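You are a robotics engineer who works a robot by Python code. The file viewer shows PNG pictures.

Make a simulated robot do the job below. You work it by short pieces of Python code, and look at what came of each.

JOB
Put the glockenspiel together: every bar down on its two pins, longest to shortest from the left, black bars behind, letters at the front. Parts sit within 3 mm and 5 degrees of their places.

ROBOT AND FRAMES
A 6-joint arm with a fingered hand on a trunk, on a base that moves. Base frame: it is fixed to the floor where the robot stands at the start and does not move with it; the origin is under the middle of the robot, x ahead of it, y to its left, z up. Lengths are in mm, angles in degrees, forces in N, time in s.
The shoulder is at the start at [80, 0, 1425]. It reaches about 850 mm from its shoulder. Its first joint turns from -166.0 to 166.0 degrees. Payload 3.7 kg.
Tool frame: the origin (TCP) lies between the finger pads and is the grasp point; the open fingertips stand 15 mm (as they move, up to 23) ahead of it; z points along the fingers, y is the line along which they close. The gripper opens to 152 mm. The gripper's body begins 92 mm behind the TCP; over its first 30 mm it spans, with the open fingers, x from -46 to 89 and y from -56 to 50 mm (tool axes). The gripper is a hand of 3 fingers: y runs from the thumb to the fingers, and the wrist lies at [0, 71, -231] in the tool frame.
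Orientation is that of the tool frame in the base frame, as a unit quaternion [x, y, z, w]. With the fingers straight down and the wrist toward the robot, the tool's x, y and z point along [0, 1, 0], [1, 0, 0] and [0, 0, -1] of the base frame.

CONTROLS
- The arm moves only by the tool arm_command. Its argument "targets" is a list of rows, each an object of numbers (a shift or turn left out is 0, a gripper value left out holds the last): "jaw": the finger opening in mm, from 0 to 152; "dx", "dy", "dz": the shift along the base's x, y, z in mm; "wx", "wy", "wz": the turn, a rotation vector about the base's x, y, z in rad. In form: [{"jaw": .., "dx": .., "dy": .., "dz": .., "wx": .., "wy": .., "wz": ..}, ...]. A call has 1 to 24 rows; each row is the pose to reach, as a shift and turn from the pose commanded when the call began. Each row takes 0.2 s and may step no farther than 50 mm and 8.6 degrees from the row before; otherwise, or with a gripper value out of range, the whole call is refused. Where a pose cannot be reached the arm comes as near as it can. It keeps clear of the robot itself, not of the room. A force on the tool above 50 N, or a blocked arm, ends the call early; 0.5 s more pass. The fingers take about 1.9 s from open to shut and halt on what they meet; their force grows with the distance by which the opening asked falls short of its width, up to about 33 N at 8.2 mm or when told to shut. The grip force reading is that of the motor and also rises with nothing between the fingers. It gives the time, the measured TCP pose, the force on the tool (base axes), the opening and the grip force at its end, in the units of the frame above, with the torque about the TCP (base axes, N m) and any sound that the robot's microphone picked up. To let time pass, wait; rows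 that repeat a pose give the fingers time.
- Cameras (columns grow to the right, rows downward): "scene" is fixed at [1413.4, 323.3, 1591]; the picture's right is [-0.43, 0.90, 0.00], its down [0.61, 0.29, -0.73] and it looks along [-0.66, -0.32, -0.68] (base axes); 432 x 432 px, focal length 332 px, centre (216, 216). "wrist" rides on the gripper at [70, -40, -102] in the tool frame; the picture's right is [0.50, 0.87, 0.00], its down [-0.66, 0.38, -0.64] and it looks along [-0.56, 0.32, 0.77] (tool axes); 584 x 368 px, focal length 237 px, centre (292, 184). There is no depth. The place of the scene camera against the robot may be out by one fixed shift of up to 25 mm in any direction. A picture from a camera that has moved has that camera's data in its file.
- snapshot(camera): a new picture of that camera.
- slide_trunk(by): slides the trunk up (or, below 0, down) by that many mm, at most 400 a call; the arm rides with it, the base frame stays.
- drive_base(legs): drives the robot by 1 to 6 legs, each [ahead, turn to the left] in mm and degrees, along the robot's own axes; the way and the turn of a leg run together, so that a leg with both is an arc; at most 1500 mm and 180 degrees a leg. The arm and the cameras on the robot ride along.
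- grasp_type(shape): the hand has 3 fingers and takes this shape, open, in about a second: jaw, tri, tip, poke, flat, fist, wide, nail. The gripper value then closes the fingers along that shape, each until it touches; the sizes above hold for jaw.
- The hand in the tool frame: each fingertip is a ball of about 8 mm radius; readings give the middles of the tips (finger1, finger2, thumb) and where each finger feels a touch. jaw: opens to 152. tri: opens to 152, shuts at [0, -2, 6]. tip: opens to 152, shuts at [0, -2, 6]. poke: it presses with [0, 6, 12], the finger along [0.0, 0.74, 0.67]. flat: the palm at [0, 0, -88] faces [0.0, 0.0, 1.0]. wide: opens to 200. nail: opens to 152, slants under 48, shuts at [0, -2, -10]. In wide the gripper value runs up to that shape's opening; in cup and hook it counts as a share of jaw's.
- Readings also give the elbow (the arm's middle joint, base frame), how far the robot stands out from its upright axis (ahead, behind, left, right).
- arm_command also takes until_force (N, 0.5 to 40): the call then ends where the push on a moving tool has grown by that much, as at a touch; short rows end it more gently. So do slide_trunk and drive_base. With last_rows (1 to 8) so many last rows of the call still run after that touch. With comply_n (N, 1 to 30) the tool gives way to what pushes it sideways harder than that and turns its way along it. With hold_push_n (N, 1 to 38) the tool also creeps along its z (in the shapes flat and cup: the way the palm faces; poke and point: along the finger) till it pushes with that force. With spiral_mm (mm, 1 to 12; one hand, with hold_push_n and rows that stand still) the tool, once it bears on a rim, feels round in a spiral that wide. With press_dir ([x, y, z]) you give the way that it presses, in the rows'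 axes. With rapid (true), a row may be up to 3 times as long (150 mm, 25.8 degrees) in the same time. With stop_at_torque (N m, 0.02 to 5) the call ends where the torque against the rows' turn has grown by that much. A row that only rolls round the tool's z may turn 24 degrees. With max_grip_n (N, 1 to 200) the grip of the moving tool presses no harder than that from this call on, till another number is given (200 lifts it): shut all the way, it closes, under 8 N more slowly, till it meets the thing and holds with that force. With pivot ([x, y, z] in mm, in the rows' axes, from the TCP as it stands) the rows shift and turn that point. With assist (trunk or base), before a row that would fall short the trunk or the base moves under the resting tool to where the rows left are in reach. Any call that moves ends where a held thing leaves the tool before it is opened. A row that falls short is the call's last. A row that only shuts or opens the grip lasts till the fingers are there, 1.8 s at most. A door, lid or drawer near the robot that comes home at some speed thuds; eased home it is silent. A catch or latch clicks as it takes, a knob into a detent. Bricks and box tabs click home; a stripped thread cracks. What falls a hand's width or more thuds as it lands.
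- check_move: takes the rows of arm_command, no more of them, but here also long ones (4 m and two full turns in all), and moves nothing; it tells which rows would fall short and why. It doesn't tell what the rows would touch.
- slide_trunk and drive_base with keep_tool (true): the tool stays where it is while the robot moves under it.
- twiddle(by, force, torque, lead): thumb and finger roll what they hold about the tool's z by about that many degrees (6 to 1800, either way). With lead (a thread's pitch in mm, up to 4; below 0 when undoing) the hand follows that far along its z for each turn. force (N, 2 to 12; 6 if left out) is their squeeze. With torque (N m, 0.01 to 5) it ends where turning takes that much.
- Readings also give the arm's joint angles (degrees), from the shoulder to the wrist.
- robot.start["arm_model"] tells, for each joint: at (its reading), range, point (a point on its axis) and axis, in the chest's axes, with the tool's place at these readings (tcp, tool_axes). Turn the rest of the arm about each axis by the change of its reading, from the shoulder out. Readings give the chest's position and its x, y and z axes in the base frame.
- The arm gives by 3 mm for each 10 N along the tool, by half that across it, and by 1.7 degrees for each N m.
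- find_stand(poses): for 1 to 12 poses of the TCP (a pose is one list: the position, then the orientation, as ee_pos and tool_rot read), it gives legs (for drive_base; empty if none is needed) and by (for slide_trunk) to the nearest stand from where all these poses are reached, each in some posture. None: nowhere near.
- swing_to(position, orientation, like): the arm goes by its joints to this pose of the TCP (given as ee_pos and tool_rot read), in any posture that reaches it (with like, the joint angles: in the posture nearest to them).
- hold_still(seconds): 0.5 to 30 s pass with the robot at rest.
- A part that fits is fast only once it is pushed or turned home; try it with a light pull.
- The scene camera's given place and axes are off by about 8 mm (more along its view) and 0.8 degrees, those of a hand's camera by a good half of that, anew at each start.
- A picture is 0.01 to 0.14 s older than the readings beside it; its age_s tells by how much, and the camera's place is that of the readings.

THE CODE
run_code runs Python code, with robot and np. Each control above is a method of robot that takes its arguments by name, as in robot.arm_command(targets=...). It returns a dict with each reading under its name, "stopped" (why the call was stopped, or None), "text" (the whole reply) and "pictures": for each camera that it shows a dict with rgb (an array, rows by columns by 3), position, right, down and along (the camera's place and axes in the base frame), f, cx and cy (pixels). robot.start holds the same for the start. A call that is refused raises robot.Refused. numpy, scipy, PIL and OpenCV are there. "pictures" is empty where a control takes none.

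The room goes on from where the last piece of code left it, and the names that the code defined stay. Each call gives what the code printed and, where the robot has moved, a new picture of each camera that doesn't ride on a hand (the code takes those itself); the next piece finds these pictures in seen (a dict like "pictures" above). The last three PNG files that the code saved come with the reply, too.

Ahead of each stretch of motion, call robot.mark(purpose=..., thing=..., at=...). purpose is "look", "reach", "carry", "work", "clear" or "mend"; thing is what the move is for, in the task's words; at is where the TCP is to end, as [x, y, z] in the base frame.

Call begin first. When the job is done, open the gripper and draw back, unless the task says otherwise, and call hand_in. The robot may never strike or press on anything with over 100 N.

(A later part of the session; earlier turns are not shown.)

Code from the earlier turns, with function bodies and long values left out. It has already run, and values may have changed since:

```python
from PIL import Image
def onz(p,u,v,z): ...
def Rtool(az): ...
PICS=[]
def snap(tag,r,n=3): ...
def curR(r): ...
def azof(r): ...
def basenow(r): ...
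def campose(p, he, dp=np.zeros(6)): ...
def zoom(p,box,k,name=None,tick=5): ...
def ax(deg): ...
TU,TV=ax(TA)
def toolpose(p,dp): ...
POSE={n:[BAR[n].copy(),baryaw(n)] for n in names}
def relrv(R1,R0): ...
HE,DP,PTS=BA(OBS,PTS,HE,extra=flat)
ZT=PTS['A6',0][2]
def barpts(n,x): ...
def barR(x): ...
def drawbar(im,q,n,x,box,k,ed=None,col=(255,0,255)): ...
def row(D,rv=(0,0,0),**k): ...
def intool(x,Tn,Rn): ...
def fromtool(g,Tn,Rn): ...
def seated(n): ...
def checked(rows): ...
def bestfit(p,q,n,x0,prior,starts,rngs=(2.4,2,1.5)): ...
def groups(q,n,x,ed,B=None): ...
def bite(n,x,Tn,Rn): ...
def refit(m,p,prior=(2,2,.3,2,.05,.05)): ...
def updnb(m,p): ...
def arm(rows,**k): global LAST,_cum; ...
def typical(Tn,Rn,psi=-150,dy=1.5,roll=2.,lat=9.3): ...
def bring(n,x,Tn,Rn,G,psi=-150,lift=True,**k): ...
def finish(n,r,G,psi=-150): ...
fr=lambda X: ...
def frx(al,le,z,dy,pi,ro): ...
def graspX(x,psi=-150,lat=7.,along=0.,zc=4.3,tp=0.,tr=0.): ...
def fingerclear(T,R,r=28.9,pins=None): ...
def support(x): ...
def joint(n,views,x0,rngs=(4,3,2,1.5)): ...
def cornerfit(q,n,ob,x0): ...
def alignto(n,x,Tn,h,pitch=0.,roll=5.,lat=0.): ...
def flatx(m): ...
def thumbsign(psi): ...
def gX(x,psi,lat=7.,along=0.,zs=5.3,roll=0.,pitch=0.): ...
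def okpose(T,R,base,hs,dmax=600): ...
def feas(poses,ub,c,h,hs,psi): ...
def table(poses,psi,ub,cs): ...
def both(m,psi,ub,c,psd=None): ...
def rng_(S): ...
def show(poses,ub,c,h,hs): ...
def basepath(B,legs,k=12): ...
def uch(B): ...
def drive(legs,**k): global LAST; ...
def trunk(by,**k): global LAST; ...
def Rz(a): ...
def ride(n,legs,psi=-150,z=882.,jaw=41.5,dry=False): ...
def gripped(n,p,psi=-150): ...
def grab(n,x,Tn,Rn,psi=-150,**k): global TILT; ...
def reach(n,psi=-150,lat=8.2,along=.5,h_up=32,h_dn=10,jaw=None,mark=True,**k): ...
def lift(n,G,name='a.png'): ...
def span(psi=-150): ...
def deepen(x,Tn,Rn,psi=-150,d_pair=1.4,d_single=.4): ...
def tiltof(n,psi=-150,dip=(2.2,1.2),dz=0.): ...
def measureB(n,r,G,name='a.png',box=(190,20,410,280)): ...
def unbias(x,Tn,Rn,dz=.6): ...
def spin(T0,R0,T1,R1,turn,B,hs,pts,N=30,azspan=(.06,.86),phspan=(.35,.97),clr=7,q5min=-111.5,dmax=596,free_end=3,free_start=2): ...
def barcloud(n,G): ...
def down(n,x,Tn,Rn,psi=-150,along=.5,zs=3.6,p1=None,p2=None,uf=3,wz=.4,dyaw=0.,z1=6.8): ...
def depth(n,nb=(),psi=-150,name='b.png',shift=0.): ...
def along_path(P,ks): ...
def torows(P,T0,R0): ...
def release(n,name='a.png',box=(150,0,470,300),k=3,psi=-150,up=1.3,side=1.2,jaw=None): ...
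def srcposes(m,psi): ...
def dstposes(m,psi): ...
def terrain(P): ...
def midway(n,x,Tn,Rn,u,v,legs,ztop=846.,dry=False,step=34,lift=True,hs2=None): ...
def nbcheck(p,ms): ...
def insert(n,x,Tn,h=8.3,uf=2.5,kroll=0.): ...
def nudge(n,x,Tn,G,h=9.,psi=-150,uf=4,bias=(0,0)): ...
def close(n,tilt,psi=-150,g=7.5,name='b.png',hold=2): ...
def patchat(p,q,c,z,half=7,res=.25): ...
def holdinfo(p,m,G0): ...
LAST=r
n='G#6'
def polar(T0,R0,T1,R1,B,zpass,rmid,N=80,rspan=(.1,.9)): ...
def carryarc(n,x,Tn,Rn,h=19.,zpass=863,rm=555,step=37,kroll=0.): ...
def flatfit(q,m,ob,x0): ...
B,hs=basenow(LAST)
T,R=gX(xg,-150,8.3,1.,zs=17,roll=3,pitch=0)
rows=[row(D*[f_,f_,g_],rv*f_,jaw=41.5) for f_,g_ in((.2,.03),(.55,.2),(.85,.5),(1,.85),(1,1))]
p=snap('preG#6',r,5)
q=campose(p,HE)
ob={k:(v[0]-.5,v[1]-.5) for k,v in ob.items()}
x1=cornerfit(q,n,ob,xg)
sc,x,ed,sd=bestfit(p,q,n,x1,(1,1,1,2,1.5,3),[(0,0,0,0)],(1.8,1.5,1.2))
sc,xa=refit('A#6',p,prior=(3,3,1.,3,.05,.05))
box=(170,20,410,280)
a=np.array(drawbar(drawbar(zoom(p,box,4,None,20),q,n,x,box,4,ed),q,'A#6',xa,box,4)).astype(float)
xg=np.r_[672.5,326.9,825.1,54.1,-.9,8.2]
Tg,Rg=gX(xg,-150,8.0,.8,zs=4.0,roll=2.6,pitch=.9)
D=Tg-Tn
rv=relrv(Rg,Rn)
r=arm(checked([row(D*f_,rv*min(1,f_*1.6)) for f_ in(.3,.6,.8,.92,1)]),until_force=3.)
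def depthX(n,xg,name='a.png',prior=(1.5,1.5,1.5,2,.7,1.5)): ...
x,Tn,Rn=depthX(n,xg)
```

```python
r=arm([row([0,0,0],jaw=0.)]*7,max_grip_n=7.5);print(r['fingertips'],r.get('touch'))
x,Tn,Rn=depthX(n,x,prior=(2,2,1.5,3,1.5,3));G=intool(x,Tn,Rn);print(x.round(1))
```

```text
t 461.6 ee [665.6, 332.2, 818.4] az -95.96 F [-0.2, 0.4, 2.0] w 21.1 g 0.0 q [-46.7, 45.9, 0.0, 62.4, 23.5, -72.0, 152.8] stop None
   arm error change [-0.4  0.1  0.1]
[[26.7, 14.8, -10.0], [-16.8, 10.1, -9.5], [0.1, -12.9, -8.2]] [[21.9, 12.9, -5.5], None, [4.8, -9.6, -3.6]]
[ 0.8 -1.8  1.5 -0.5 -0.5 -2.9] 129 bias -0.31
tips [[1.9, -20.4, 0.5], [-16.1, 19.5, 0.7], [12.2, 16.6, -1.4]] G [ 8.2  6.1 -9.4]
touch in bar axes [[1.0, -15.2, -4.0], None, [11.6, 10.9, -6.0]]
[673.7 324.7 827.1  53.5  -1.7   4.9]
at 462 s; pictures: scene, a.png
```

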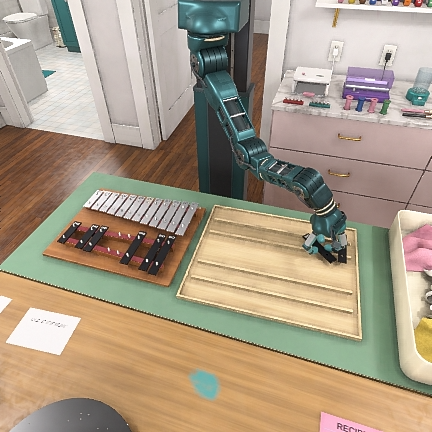

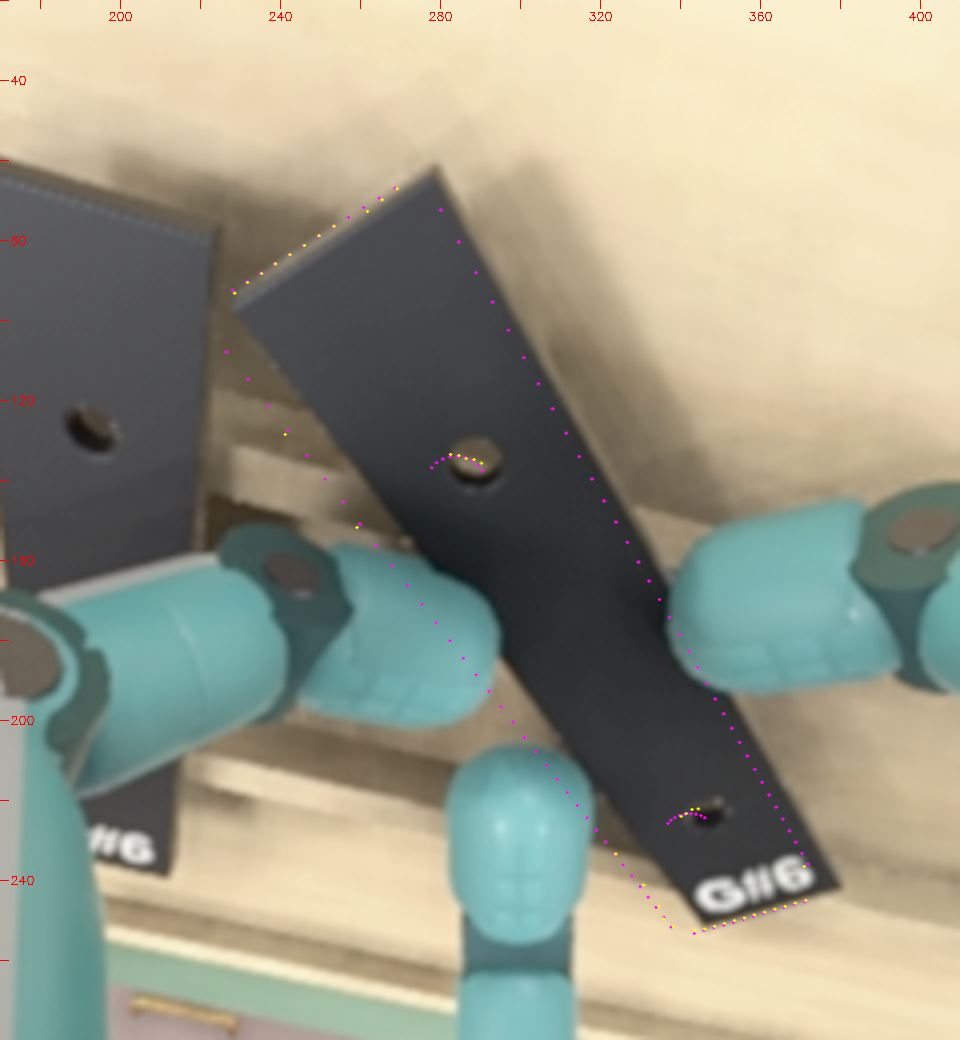

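```python
p=PICS[-1];q=campose(p,HE)
ob={'fl':(229.5,97),'fr':(279.25,62.5),'h1':(289,135.75),'h0':(347.25,223.5),'nr':(380.75,241.75),'nl':(346.75,251.5)};ob={k:(v[0]-.5,v[1]-.5) for k,v in ob.items()}
x1=cornerfit(q,n,ob,xg);print(x1.round(1))
x,Tn,Rn=depthX(n,x1,prior=(1,1,1,2,1.5,3));print(x.round(1));print(LAST['text'])
```

```text
corner fit [ 2.2 -4.4 -2.5  1.   1.2 -3.6] 0.8
[674.7 322.5 822.6  55.1   0.3   4.6]
[-0.4 -0.3  0.1  0.2  0.3 -0.4] 211 bias 0.24
tips [[2.9, -18.2, 4.5], [-14.0, 22.2, 4.5], [14.4, 18.5, 3.6]] G [ 9.4  8.7 -5.2]
touch in bar axes [[2.4, -13.0, 0.1], None, [13.8, 12.9, -1.2]]
[674.4 322.2 822.7  55.3   0.6   4.2]
clock: 461.6
ee_pos: [665.6, 332.2, 818.4]
tool_rot: [0.998, -0.051, -0.037, -0.027]
ft_force: [-0.2, 0.4, 2.0]
mean force: [-0.28, 0.44, 1.19]
wrist_torque: [-0.01, -0.06, -0.02]
gripper_width: 21.1
grip_force: 0.0
shape: nail
fingertips: [[26.7, 14.8, -10.0], [-16.8, 10.1, -9.5], [0.1, -12.9, -8.2]]
touch: [[21.9, 12.9, -5.5], -, [4.8, -9.6, -3.6]]
joint angles: [-46.7, 45.9, 0.0, 62.4, 23.5, -72.0, 152.8]
elbow: [526.4, 35.0, 996.0]
joints allow a turn about the tool's z of: [10.0, -50.0]
trunk travel left (down, up): [-569.0, 271.0]
robot x, y, heading: [296.7, -197.4, 8.6]
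stands out: [559.0, 268.0, 536.0, 304.0]
chest position: [293.2, -198.2, 1208.8]
chest axes: [[0.9889, 0.1487, 0.0002], [-0.1487, 0.9889, 0.0], [-0.0002, 0.0, 1.0]]
stops so far: 2
at 462 s; pictures: a.png
```

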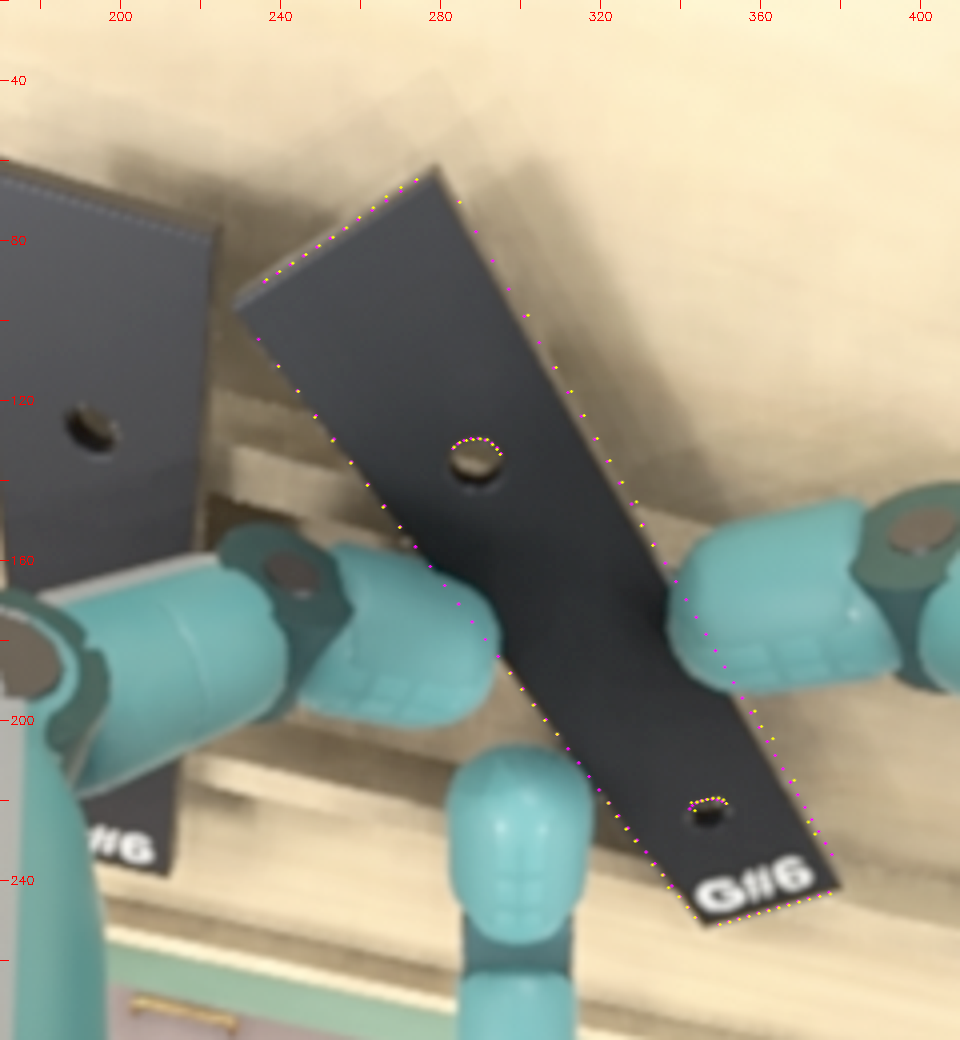

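```python
xf=np.r_[674.5,322.4,823.6,55.2,0,0];POSE[n]=[np.r_[xf[:2],ZT],xf[3]]
T,R=gX(xf,-150,8.0,0.,zs=9);D=T-Tn;rv=relrv(R,Rn);print(D.round(1),np.degrees(rv).round(1))
r=arm(checked([row(D*[.2,.2,.15],jaw=41.5),row(D*[.5,.5,.5],rv*.2,jaw=41.5),row(D*[.8,.8,1],rv*.6),row(D,rv),row(D,rv)]),max_grip_n=200);JAWNOW=41.5;print(r['fingertips'],r.get('touch'),span())
x,Tn,Rn=depthX(n,xf,prior=(2,2,1.5,3,.5,1.5));print(x.round(1),x[:3]@TU,x[:3]@TV);sc,xa=refit('A#6',PICS[-1],prior=(3,3,1.,3,.05,.05))
```

```text
[ 2.4 -5.1  3.9] [-3.3 -4.1  1.1]
t 462.8 ee [668.5, 326.8, 821.7] az -94.7 F [-0.5, -0.1, -0.3] w 41.3 g 0.1 q [-48.3, 46.5, 0.0, 63.1, 18.6, -74.3, 152.3] stop None
   arm error change [ 0.5 -0.3 -0.6]
[[24.6, 15.0, -9.6], [-25.2, 15.3, -10.3], [0.5, -29.5, -9.4]] None 43.558809243840734
[-0.   1.7  3.6 -1.5 -2.5  0.7] 204 bias -0.32
tips [[-0.8, -22.4, 4.8], [-27.1, 19.9, 6.3], [24.4, 21.4, 2.7]] G [ 6.   2.3 -5.2]
touch in bar axes []
[674.5 324.1 827.2  53.7  -2.5   0.7] 719.089324652033 207.10729938000745
 neighbour A#6 [ 1.  -1.7 -1.3  0.1  0.  -0. ] score 180 sd [0.2  0.08 0.26 0.09]
at 463 s; pictures: scene, a.png
```

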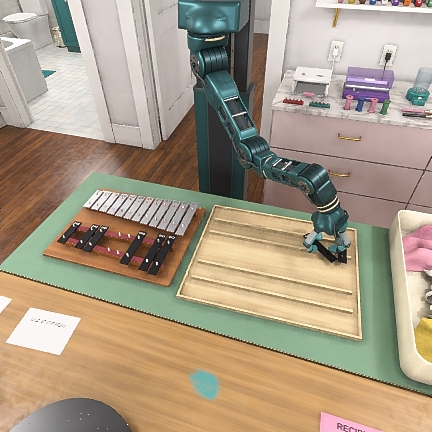

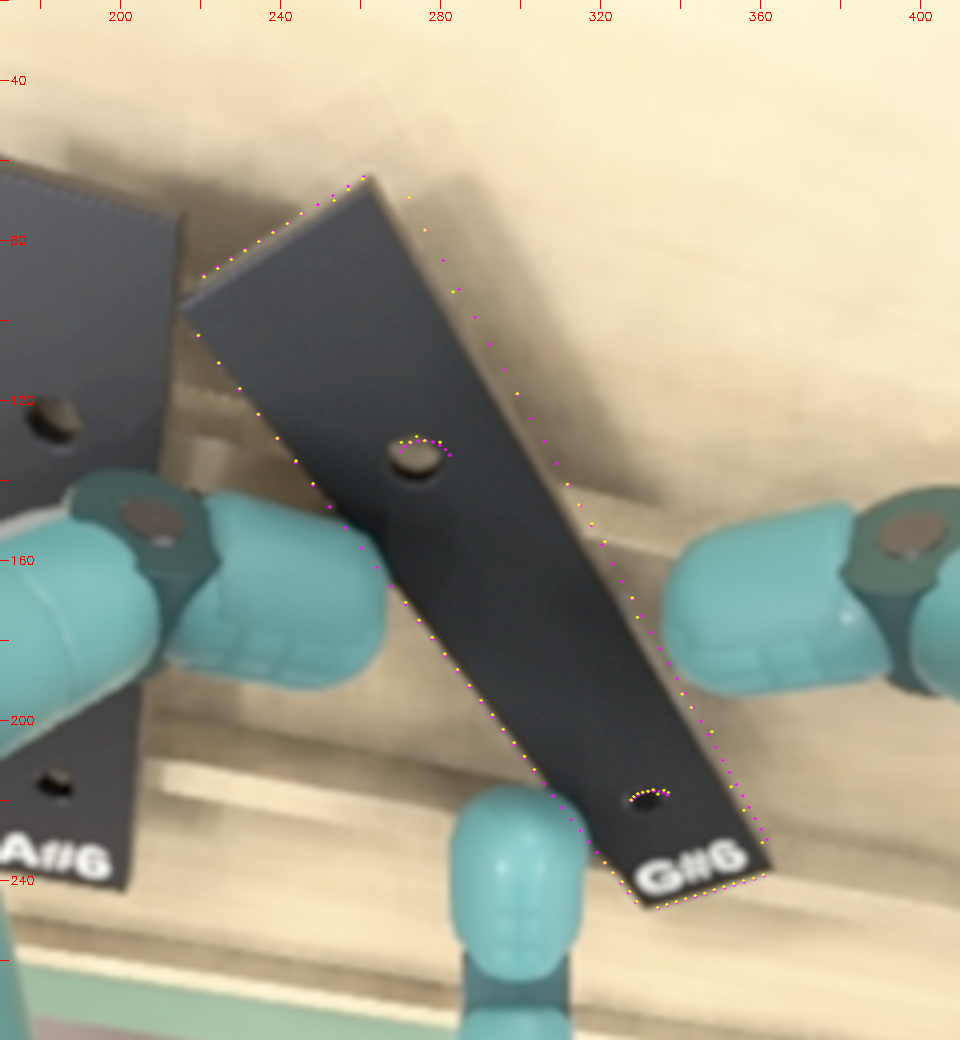

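```python
p=PICS[-1];q=campose(p,HE)
ob={'fl':(215.75,98.25),'fr':(262.75,66.5),'h1':(273.75,134.5),'h0':(332,219.5),'nr':(363.5,237),'nl':(331.5,247.25)};ob={k:(v[0]-.5,v[1]-.5) for k,v in ob.items()}
x1=cornerfit(q,n,ob,xf);print(x1.round(1))
x,Tn,Rn=depthX(n,x1,prior=(.7,.7,.7,1,1,2));print(x.round(1),[(k,float(round(X@TU,1)),float(round(X@TV,1)),float(round(X[2],1))) for k,X in barpts(n,x).items()])
box=(280,190,400,280);a=np.array(zoom(p,box,8,None,10)).astype(float);Image.fromarray((255*(a/255)**1.3).astype(np.uint8)).save('b.png')
```

```text
corner fit [-3.1  1.6 -2.4  0.   0.6  1.4] 0.7
[671.4 324.  821.2  55.2   0.6   1.4]
[-0.8 -0.3  0.7  0.1  0.3 -2.1] 241 bias -0.59
tips [[0.8, -25.4, 9.5], [-24.4, 17.5, 10.5], [27.3, 17.7, 10.0]] G [2.2 3.1 0.2]
touch in bar axes []
[670.6 323.7 821.8  55.3   0.9  -0.7] [('h0', 691.0, 182.5, 822.4), ('h1', 739.4, 232.1, 821.3), ('fl', 750.3, 260.9, 820.7), ('fr', 767.9, 243.7, 821.0), ('nl', 662.5, 170.9, 822.6), ('nr', 680.1, 153.7, 822.9)]
at 463 s; pictures: a.png, b.png
```

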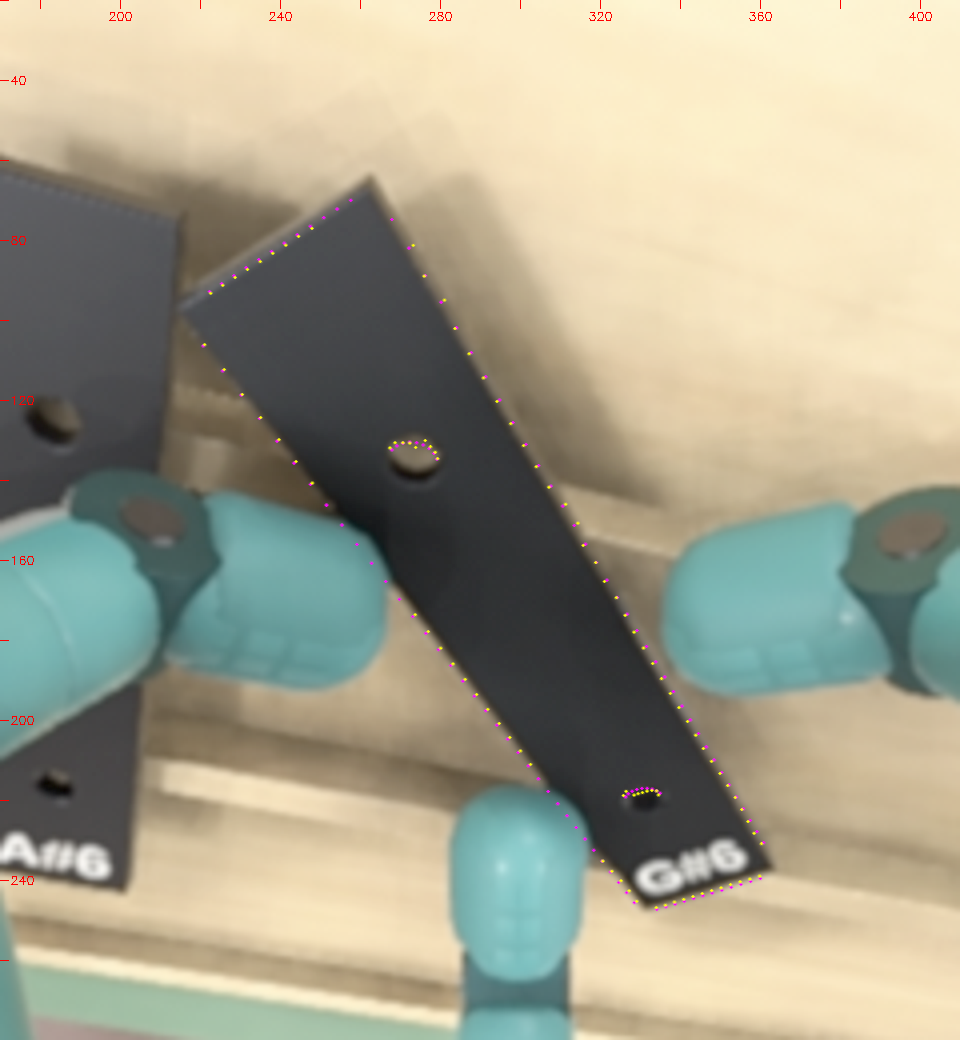

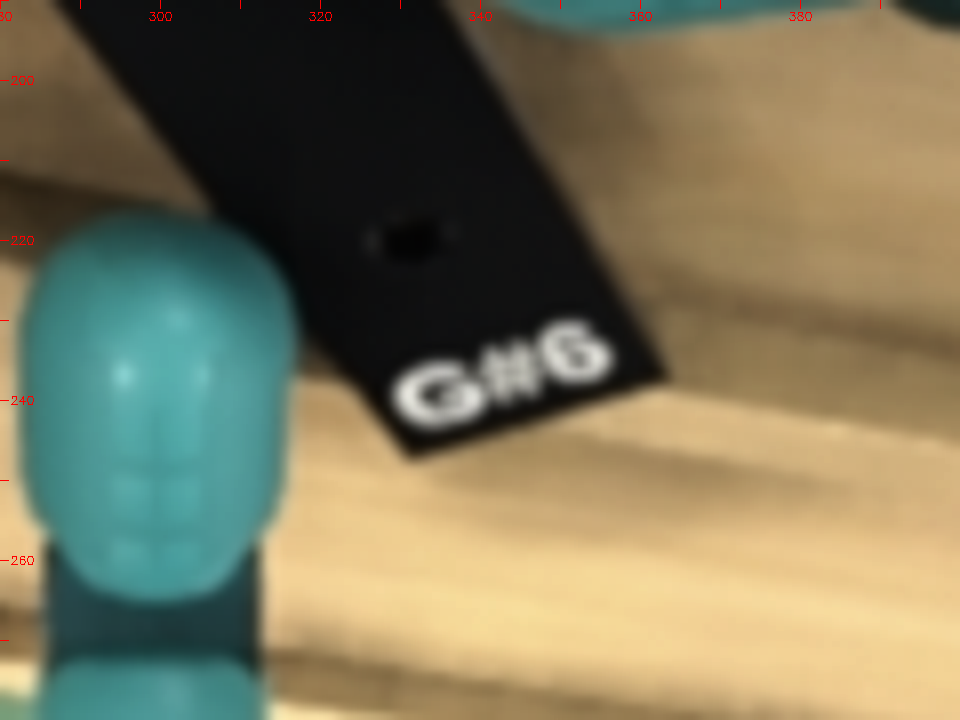

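```python
xf=np.r_[670.9,323.8,822.2,55.3,0,0];POSE[n]=[np.r_[xf[:2],ZT],xf[3]]
T1,R1=gX(xf,-150,8.0,0.,zs=8.3,roll=.8,pitch=.6);T2,R2=gX(xf,-150,8.0,0.,zs=3.4,roll=1.5,pitch=1.2)
rows=[row((T1-Tn)*[.6,.6,.2],relrv(R1,Rn)*.5),row(T1-Tn,relrv(R1,Rn))]+[row(T1+(T2-T1)*f_-Tn,relrv(R2,Rn)) for f_ in(.4,.7,.9,1)];print((T2-Tn).round(1))
r=arm(checked(rows),until_force=2.5);print(r['fingertips'],r.get('touch'))
x,Tn,Rn=depthX(n,xf,prior=(1,1,1,1,.3,.5))
```

```text
[-4.2  1.1 -7.1]
t 464.7 ee [664.6, 329.4, 816.3] az -94.71 F [0.5, 0.3, 0.2] w 41.1 g 0.1 q [-49.3, 46.8, 0.0, 61.5, 16.9, -73.6, 152.6] stop stopped in row 6: the force on the tool changed by as much as was asked; the commanded pose now lies on the row's line, as far along as the tool got
   arm error change [0.3 1.5 1.7]
[[24.6, 15.0, -9.6], [-25.2, 15.3, -10.3], [0.5, -29.5, -9.4]] [None, None, [0.3, -50.7, -6.7]]
[ 0.4  0.6  0.1 -0.   1.1 -0.2] 230 bias -0.33
tips [[-0.5, -20.5, 4.7], [-25.7, 22.5, 4.5], [26.0, 22.6, 3.7]] G [ 7.   4.2 -5.3]
touch in bar axes [None, None, [44.2, 33.3, 0.9]]
at 465 s; pictures: scene, a.png
```

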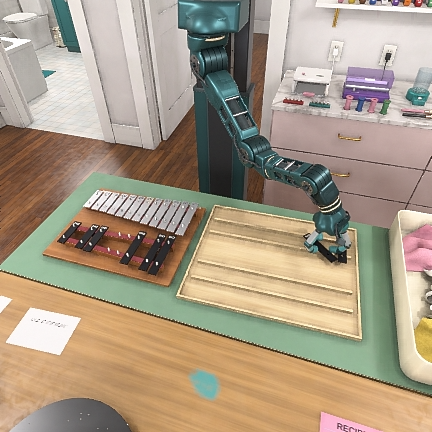

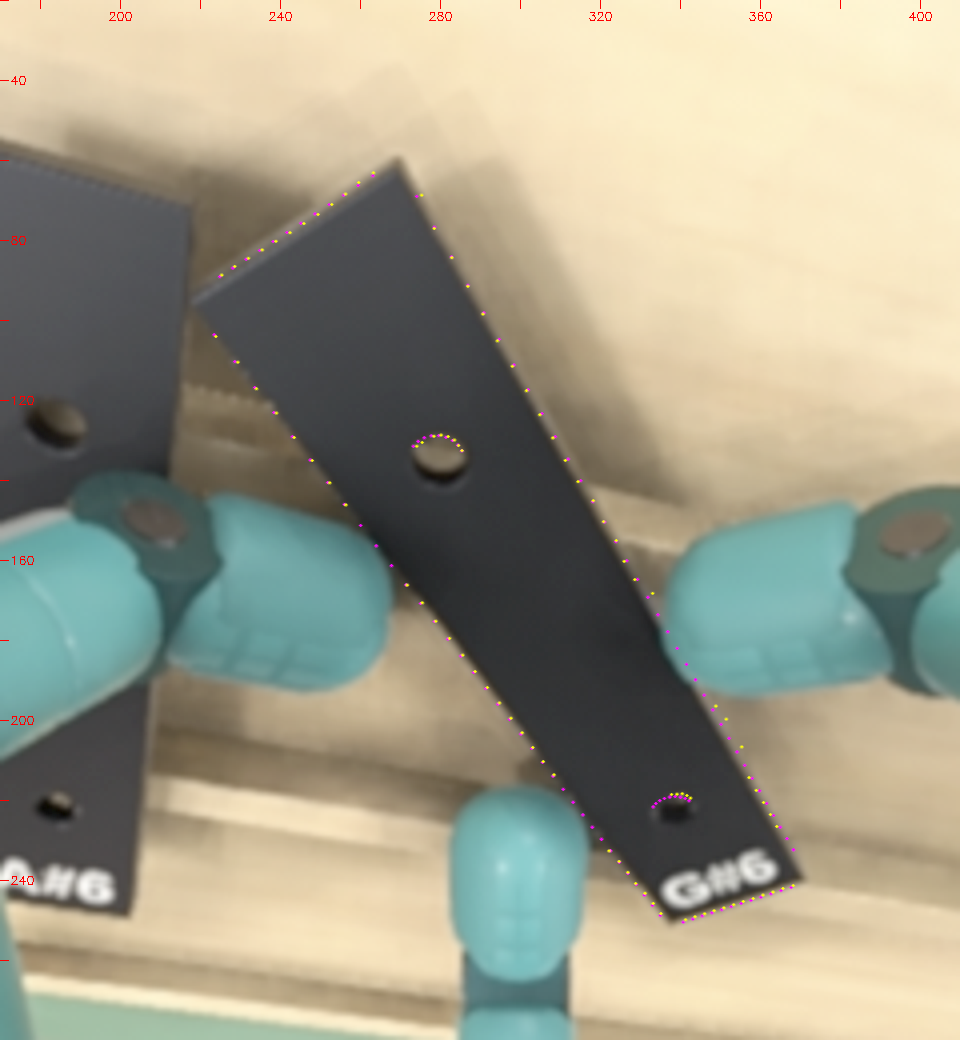

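```python
xf=np.r_[671.2,324.3,821.7,55.3,0,0];a_,b_=ax(xf[3]);P_0=xf[:3]-21*a_+12.5*b_
xt=np.r_[P_0+Rz(-7)@(xf[:3]-P_0)-4.5*TV,48.3,0,0];print(xt.round(1),[(k,float(round(X@TU,1)),float(round(X@TV,1))) for k,X in barpts(n,xt).items()])
T1,R1=gX(xt,-150,5.2,0.,zs=4.9,roll=1.5,pitch=.8);T2,R2=gX(xt,-150,8.0,0.,zs=3.3,roll=1.5,pitch=1.0)
print(show([(T2,R2)],*uch(B),hs),(T1-Tn).round(1),(T2-Tn).round(1))
rows=[row((T1-Tn)*f_,relrv(R1,Rn)*f_) for f_ in(.15,.45,.8,1)]+[row(T1+(T2-T1)*np.array([f_,f_,g_])-Tn,relrv(R2,Rn)) for f_,g_ in((.6,.3),(1,.7),(1,1))]
r=arm(checked(rows),until_force=3.);print(r['fingertips'],r.get('touch'))
x,Tn,Rn=depthX(n,xt,prior=(2,2,.7,3,.3,.5));print(x.round(1))
```

```text
[673.  317.1 821.7  48.3   0.    0. ] [('h0', 689.4, 178.7), ('h1', 743.5, 222.1), ('fl', 757.8, 249.3), ('fr', 773.2, 230.1), ('nl', 659.7, 170.7), ('nr', 675.1, 151.5)]
d549 q5 -73 q6 159.3 elb(512,993) [ 4.6 -8.8 -0.9] [ 2.5 -6.9 -2.5]
t 466.1 ee [666.5, 324.5, 816.9] az -99.65 F [-0.1, 0.1, -0.4] w 41.3 g 0.1 q [-49.4, 45.7, 0.0, 63.9, 13.6, -73.7, 157.8] stop stopped in row 4: the force on the tool changed by as much as was asked; the commanded pose now lies on the row's line, as far along as the tool got
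   arm error change [-0.6  2.   3.1]
[[24.6, 15.0, -9.6], [-25.2, 15.3, -10.3], [0.5, -29.5, -9.4]] None
[-1.5 -0.2 -0.5  0.8 -0.7  0. ] 222 bias -0.24
tips [[2.1, -20.0, 5.9], [-24.0, 22.4, 6.3], [27.6, 23.7, 3.8]] G [ 6.4  6.2 -4.1]
touch in bar axes []
[671.6 316.9 821.2  49.1  -0.7   0. ]
at 466 s; pictures: scene, a.png
```

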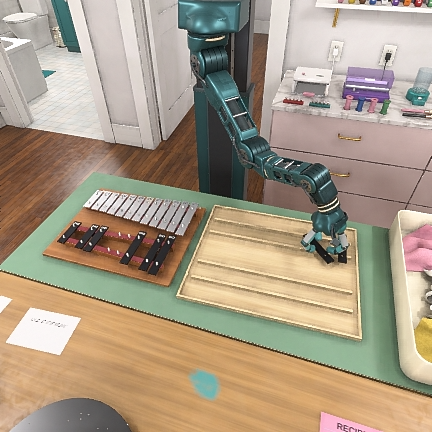

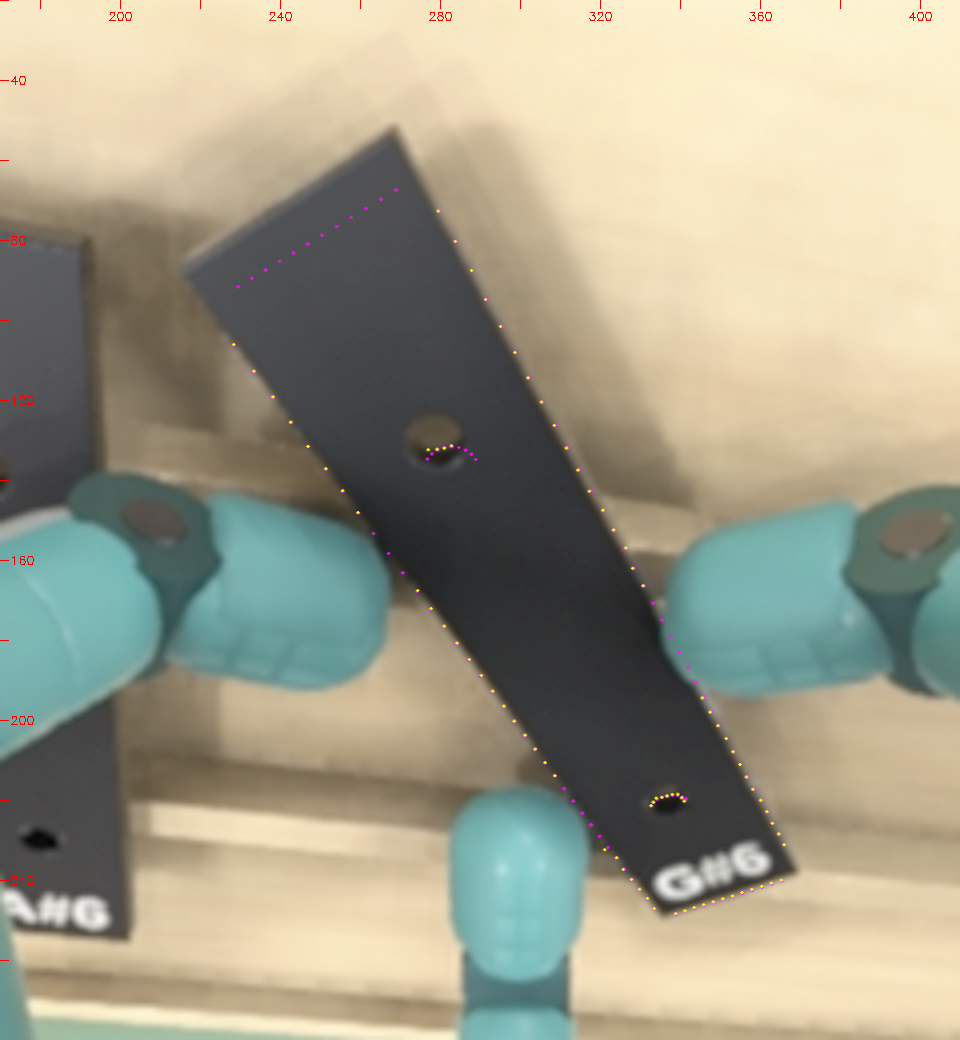

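```python
p=PICS[-1];q=campose(p,HE)
ob={'fl':(216.5,88),'fr':(269,53.5),'h1':(278.5,130.25),'h0':(336.75,220.5),'nr':(369.5,238),'nl':(335.75,248.5)};ob={k:(v[0]-.5,v[1]-.5) for k,v in ob.items()}
x1=cornerfit(q,n,ob,xt);print(x1.round(1))
x,Tn,Rn=depthX(n,x1,prior=(.7,.7,.7,1,1,2));print(x.round(1),x[:3]@TU,[(k,float(round(X@TU,1)),float(round(X@TV,1)),float(round(X[2],1))) for k,X in barpts(n,x).items()])
print([(round((Tn+Rn@t)@TU,1),round((Tn+Rn@t)@TV,1)) for t in p['tips']],np.degrees(relrv(Rtool(azof(LAST)),Rn)).round(1))
for px_ in[(320,145),(325,156),(210,221),(210,228),(385,240),(385,248)]: print('strip',(lambda X:(round(X@TU,1),round(X@TV,1)))(onz(q,*px_,x[2]-4.3)))
```

```text
corner fit [ 2.3  3.1  0.6  1.   0.3 -0.7] 0.7
[675.3 320.1 822.3  49.3   0.3  -0.7]
[0.1 0.2 1.4 0.1 0.2 0. ] 257 bias -0.68
tips [[-3.3, -19.4, 3.2], [-29.1, 23.2, 3.6], [22.5, 24.2, 2.1]] G [ 9.6  2.2 -6.7]
touch in bar axes []
[675.4 320.3 823.7  49.4   0.5  -0.7] 719.35161141054 [('h0', 692.7, 181.0, 824.0), ('h1', 746.0, 225.4, 823.4), ('fl', 759.7, 252.9, 823.1), ('fr', 775.5, 234.0, 823.4), ('nl', 663.2, 172.4, 824.1), ('nr', 679.0, 153.5, 824.4)]
[(np.float64(729.2), np.float64(186.3)), (np.float64(682.1), np.float64(202.4)), (np.float64(721.2), np.float64(236.2))] [ 1.8  0.4 -0. ]
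strip (np.float64(739.9), np.float64(203.9))
strip (np.float64(734.2), np.float64(199.7))
strip (np.float64(674.5), np.float64(257.6))
strip (np.float64(667.6), np.float64(257.8))
strip (np.float64(674.1), np.float64(138.8))
strip (np.float64(665.2), np.float64(134.6))
at 466 s; pictures: a.png
```

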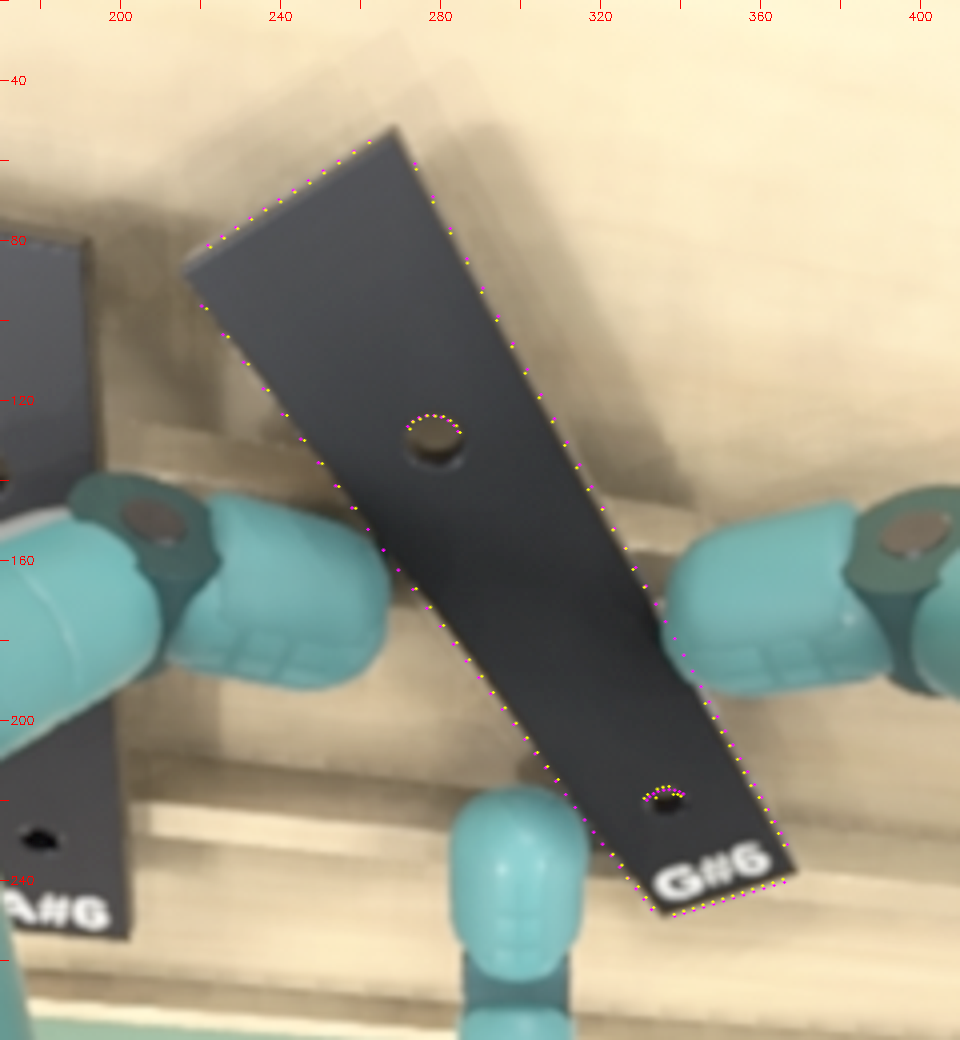

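```python
xf=np.r_[675.35,320.2,823.0,49.35,0,0];POSE[n]=[np.r_[xf[:2],ZT],xf[3]]
T2,R2=gX(xf,-150,8.0,.5,zs=2.4,roll=2.0,pitch=1.1);D=T2-Tn;rv=relrv(R2,Rn);print(D.round(1),np.degrees(rv).round(1))
rows=[row(D*[.6,.6,0]+[0,0,.4],rv*.6),row(D*[1,1,0]+[0,0,.3],rv),row(D*[1,1,.4],rv),row(D*[1,1,.8],rv),row(D,rv)]
r=arm(checked(rows),until_force=3.5);print(r['fingertips'],r.get('touch'))
x,Tn,Rn=depthX(n,xf,prior=(1,1,1,1,.3,.5));print(x.round(1))
```

```text
[ 3.4  1.5 -2.4] [-0.4 -0.4 -1. ]
t 467.6 ee [670.5, 325.3, 815.9] az -101.04 F [-1.2, 0.3, 2.8] w 41.7 g 0.1 q [-49.7, 46.2, 0.0, 62.6, 12.1, -72.2, 159.0] stop None
   arm error change [ 0.6 -0.7  1.4]
[[24.6, 15.0, -9.6], [-25.2, 15.3, -10.3], [-0.4, -27.6, -10.5]] [None, None, [0.1, -29.2, -3.3]]
[ 0.5 -0.5  1.4  0.   0.3 -0.2] 241 bias -0.87
tips [[0.1, -20.7, 2.5], [-24.8, 22.4, 1.8], [24.7, 22.1, 1.8]] G [ 6.5  4.8 -7.8]
touch in bar axes [None, None, [26.3, 22.2, -5.4]]
[675.8 319.7 824.4  49.4   0.3  -0.2]
at 468 s; pictures: scene, a.png
```

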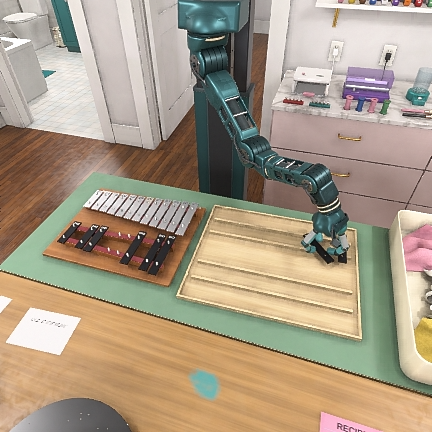

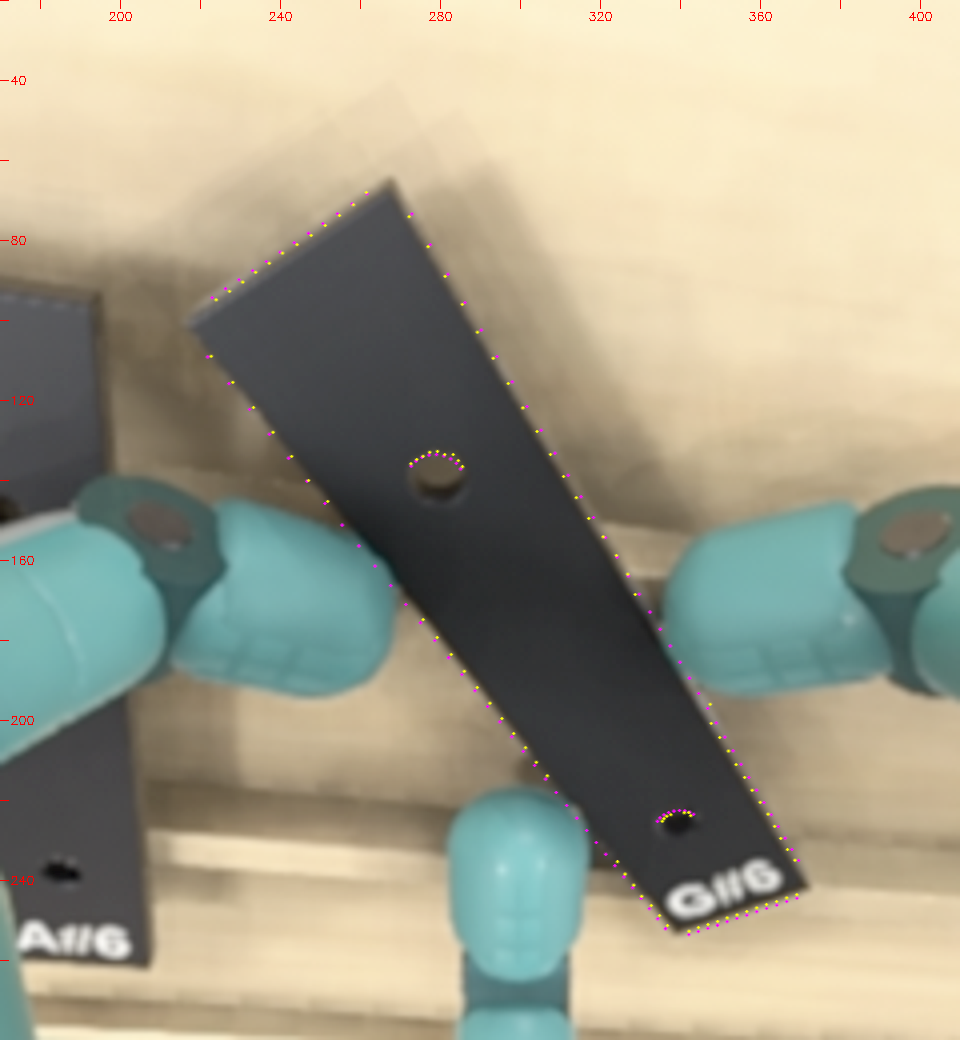

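```python
r=arm([row([0,0,0],jaw=0.)]+[row([0,0,-.3],jaw=0.)]*6,max_grip_n=7.5);print(r['fingertips'],r.get('touch'))
x0=typical(np.array(r['ee_pos']),curR(r),-150,roll=1.);a_,b_=ax(x0[3]);x0[:3]+=a_*((x[:3]-x0[:3])@a_);x0[2]=823.6
x,Tn,Rn=depthX(n,x0,prior=(2,2,1,3,1,2));G=intool(x,Tn,Rn);print(x.round(1))
```

```text
t 469.6 ee [670.7, 324.8, 815.4] az -101.16 F [-0.4, 0.7, 2.5] w 32.2 g 4.8 q [-49.7, 46.2, 0.0, 62.6, 11.9, -72.3, 159.0] stop None
   arm error change [ 0.2 -0.5 -0.2]
[[21.8, 12.6, -9.9], [-18.0, 10.7, -9.6], [-0.4, -23.8, -11.3]] [[17.4, 9.6, -6.7], [-13.4, 12.6, -5.8], [4.7, -19.9, -5.0]]
[-1.9  0.8  1.2 -0.2  0.5 -0.3] 224 bias -0.84
tips [[0.4, -17.0, 1.7], [-17.1, 18.7, -0.4], [21.6, 20.0, 1.1]] G [ 6.6  4.7 -9.1]
touch in bar axes [[0.9, -11.9, -1.8], [-16.5, 13.6, -4.0], [20.7, 13.3, -4.9]]
[675.6 319.2 824.8  50.1   0.5   0.7]
at 470 s; pictures: scene, a.png
```

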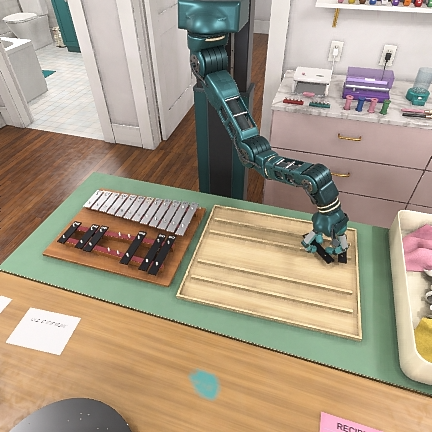

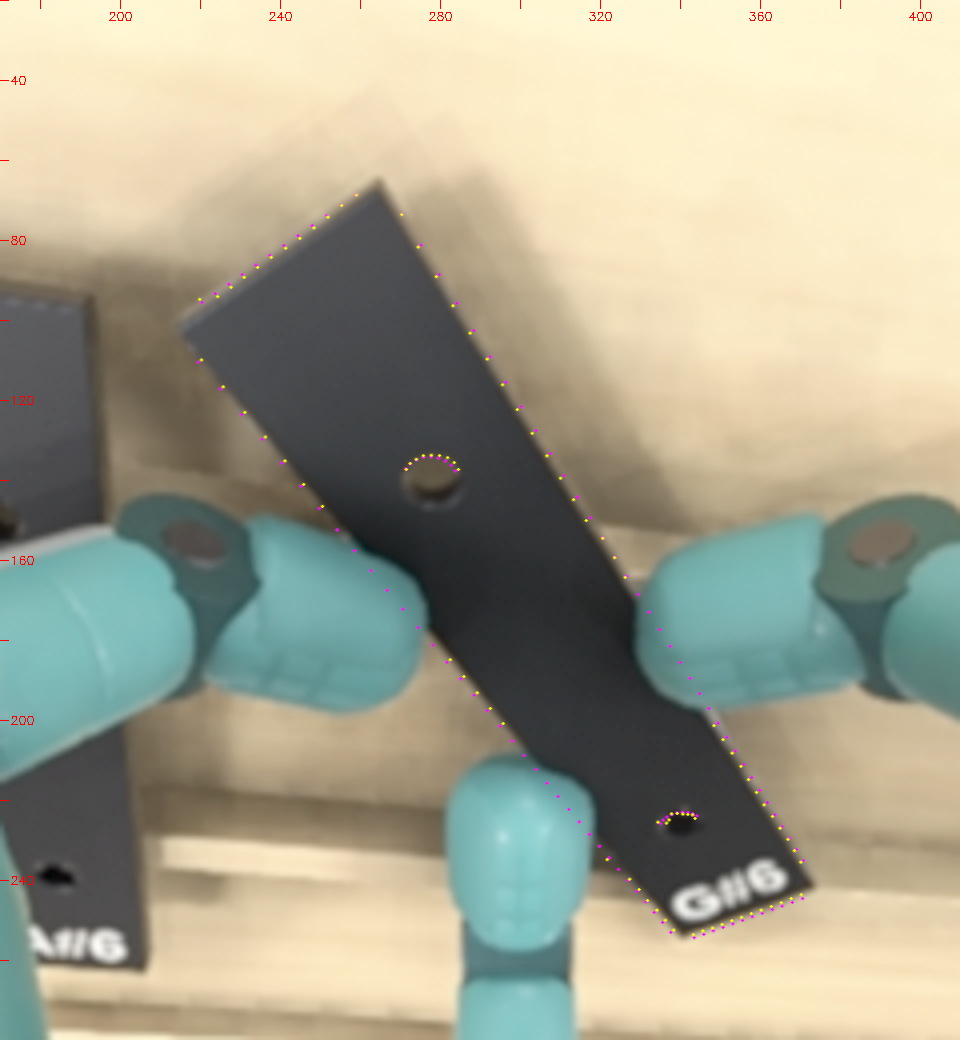

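```python
robot.mark(purpose='carry',thing='bar '+n,at=(seated(n)[:3]+[0,8,4]).round().tolist())
r=arm([row([0,0,.8]),row([0,0,3.]),row([0,0,7.])]);print(r['fingertips'],r.get('touch'))
Tn,Rn=np.array(r['ee_pos']),curR(r);x0=fromtool(G,Tn,Rn);x0[2]-=2;x0[5]+=2
x,Tn,Rn=depthX(n,x0,prior=(2,2,2,3,3,4));G=intool(x,Tn,Rn);print(x.round(1))
```

```text
t 470.7 ee [669.2, 325.0, 819.1] az -101.16 F [0.4, -0.4, -0.7] w 31.5 g 5.3 q [-49.7, 46.3, 0.0, 63.5, 11.9, -73.4, 159.3] stop None
   arm error change [-1.5  0.2 -3.3]
[[22.0, 13.2, -9.1], [-17.7, 10.1, -11.1], [-0.3, -23.9, -11.4]] [[15.3, 13.9, -1.7], [-12.1, 13.8, -7.2], [6.2, -17.8, -7.4]]
[ 0.9 -0.1  0.7  0.1  1.1  6.8] 271 bias -0.32
tips [[-0.8, -16.4, 5.1], [-17.1, 19.6, -0.6], [21.0, 20.7, 0.1]] G [ 7.4  4.3 -7.4]
touch in bar axes [[-4.5, -12.5, -3.4], [-17.6, 12.2, -3.1], [18.9, 11.5, -2.1]]
[675.4 319.3 827.3  50.2   1.8   9.5]
at 471 s; pictures: scene, a.png
```

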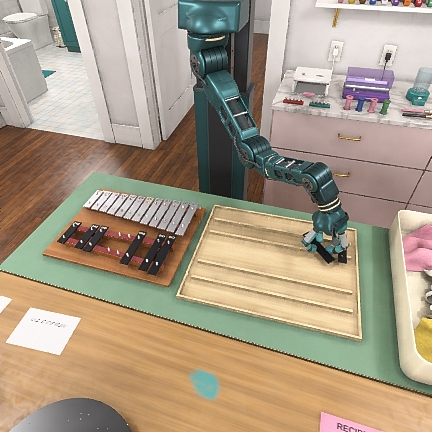

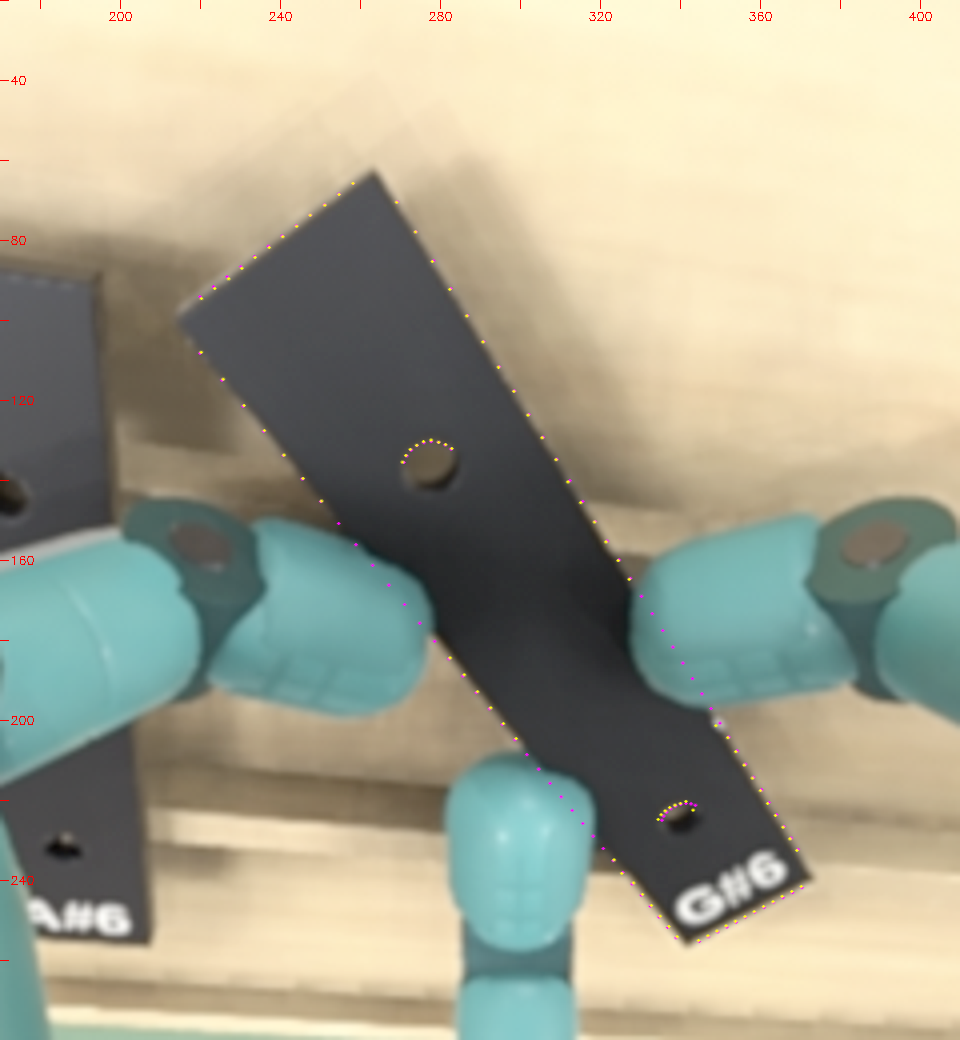

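```python
r=arm([row([0,0,3.])]*8);print(r['fingertips'],r.get('touch'))
Tn,Rn=np.array(r['ee_pos']),curR(r);x0=fromtool(G,Tn,Rn)
x,Tn,Rn=depthX(n,x0,prior=(2,2,2,3,3,4));G=intool(x,Tn,Rn);print(x.round(1))
```

```text
t 472.4 ee [669.3, 325.0, 823.4] az -101.16 F [-0.3, -0.1, -0.9] w 31.5 g 5.0 q [-49.7, 46.4, 0.0, 63.8, 11.9, -73.9, 159.4] stop None
   arm error change [0.1 0.  1.3]
[[22.0, 13.2, -9.1], [-17.7, 10.1, -11.1], [-0.3, -23.9, -11.4]] [[14.8, 14.4, -2.0], [-12.1, 12.7, -7.7], [5.5, -19.2, -6.7]]
[ 0.3 -0.6  0.3  0.1  0.   0.1] 289 bias -0.33
tips [[-0.8, -16.3, 5.0], [-17.0, 19.6, -0.7], [21.1, 20.7, 0.0]] G [ 7.4  4.4 -7.5]
touch in bar axes [[-5.1, -12.2, -3.2], [-16.6, 12.9, -2.8], [19.9, 12.6, -3.1]]
[675.9 319.  831.5  50.3   1.8   9.6]
at 472 s; pictures: scene, a.png
```

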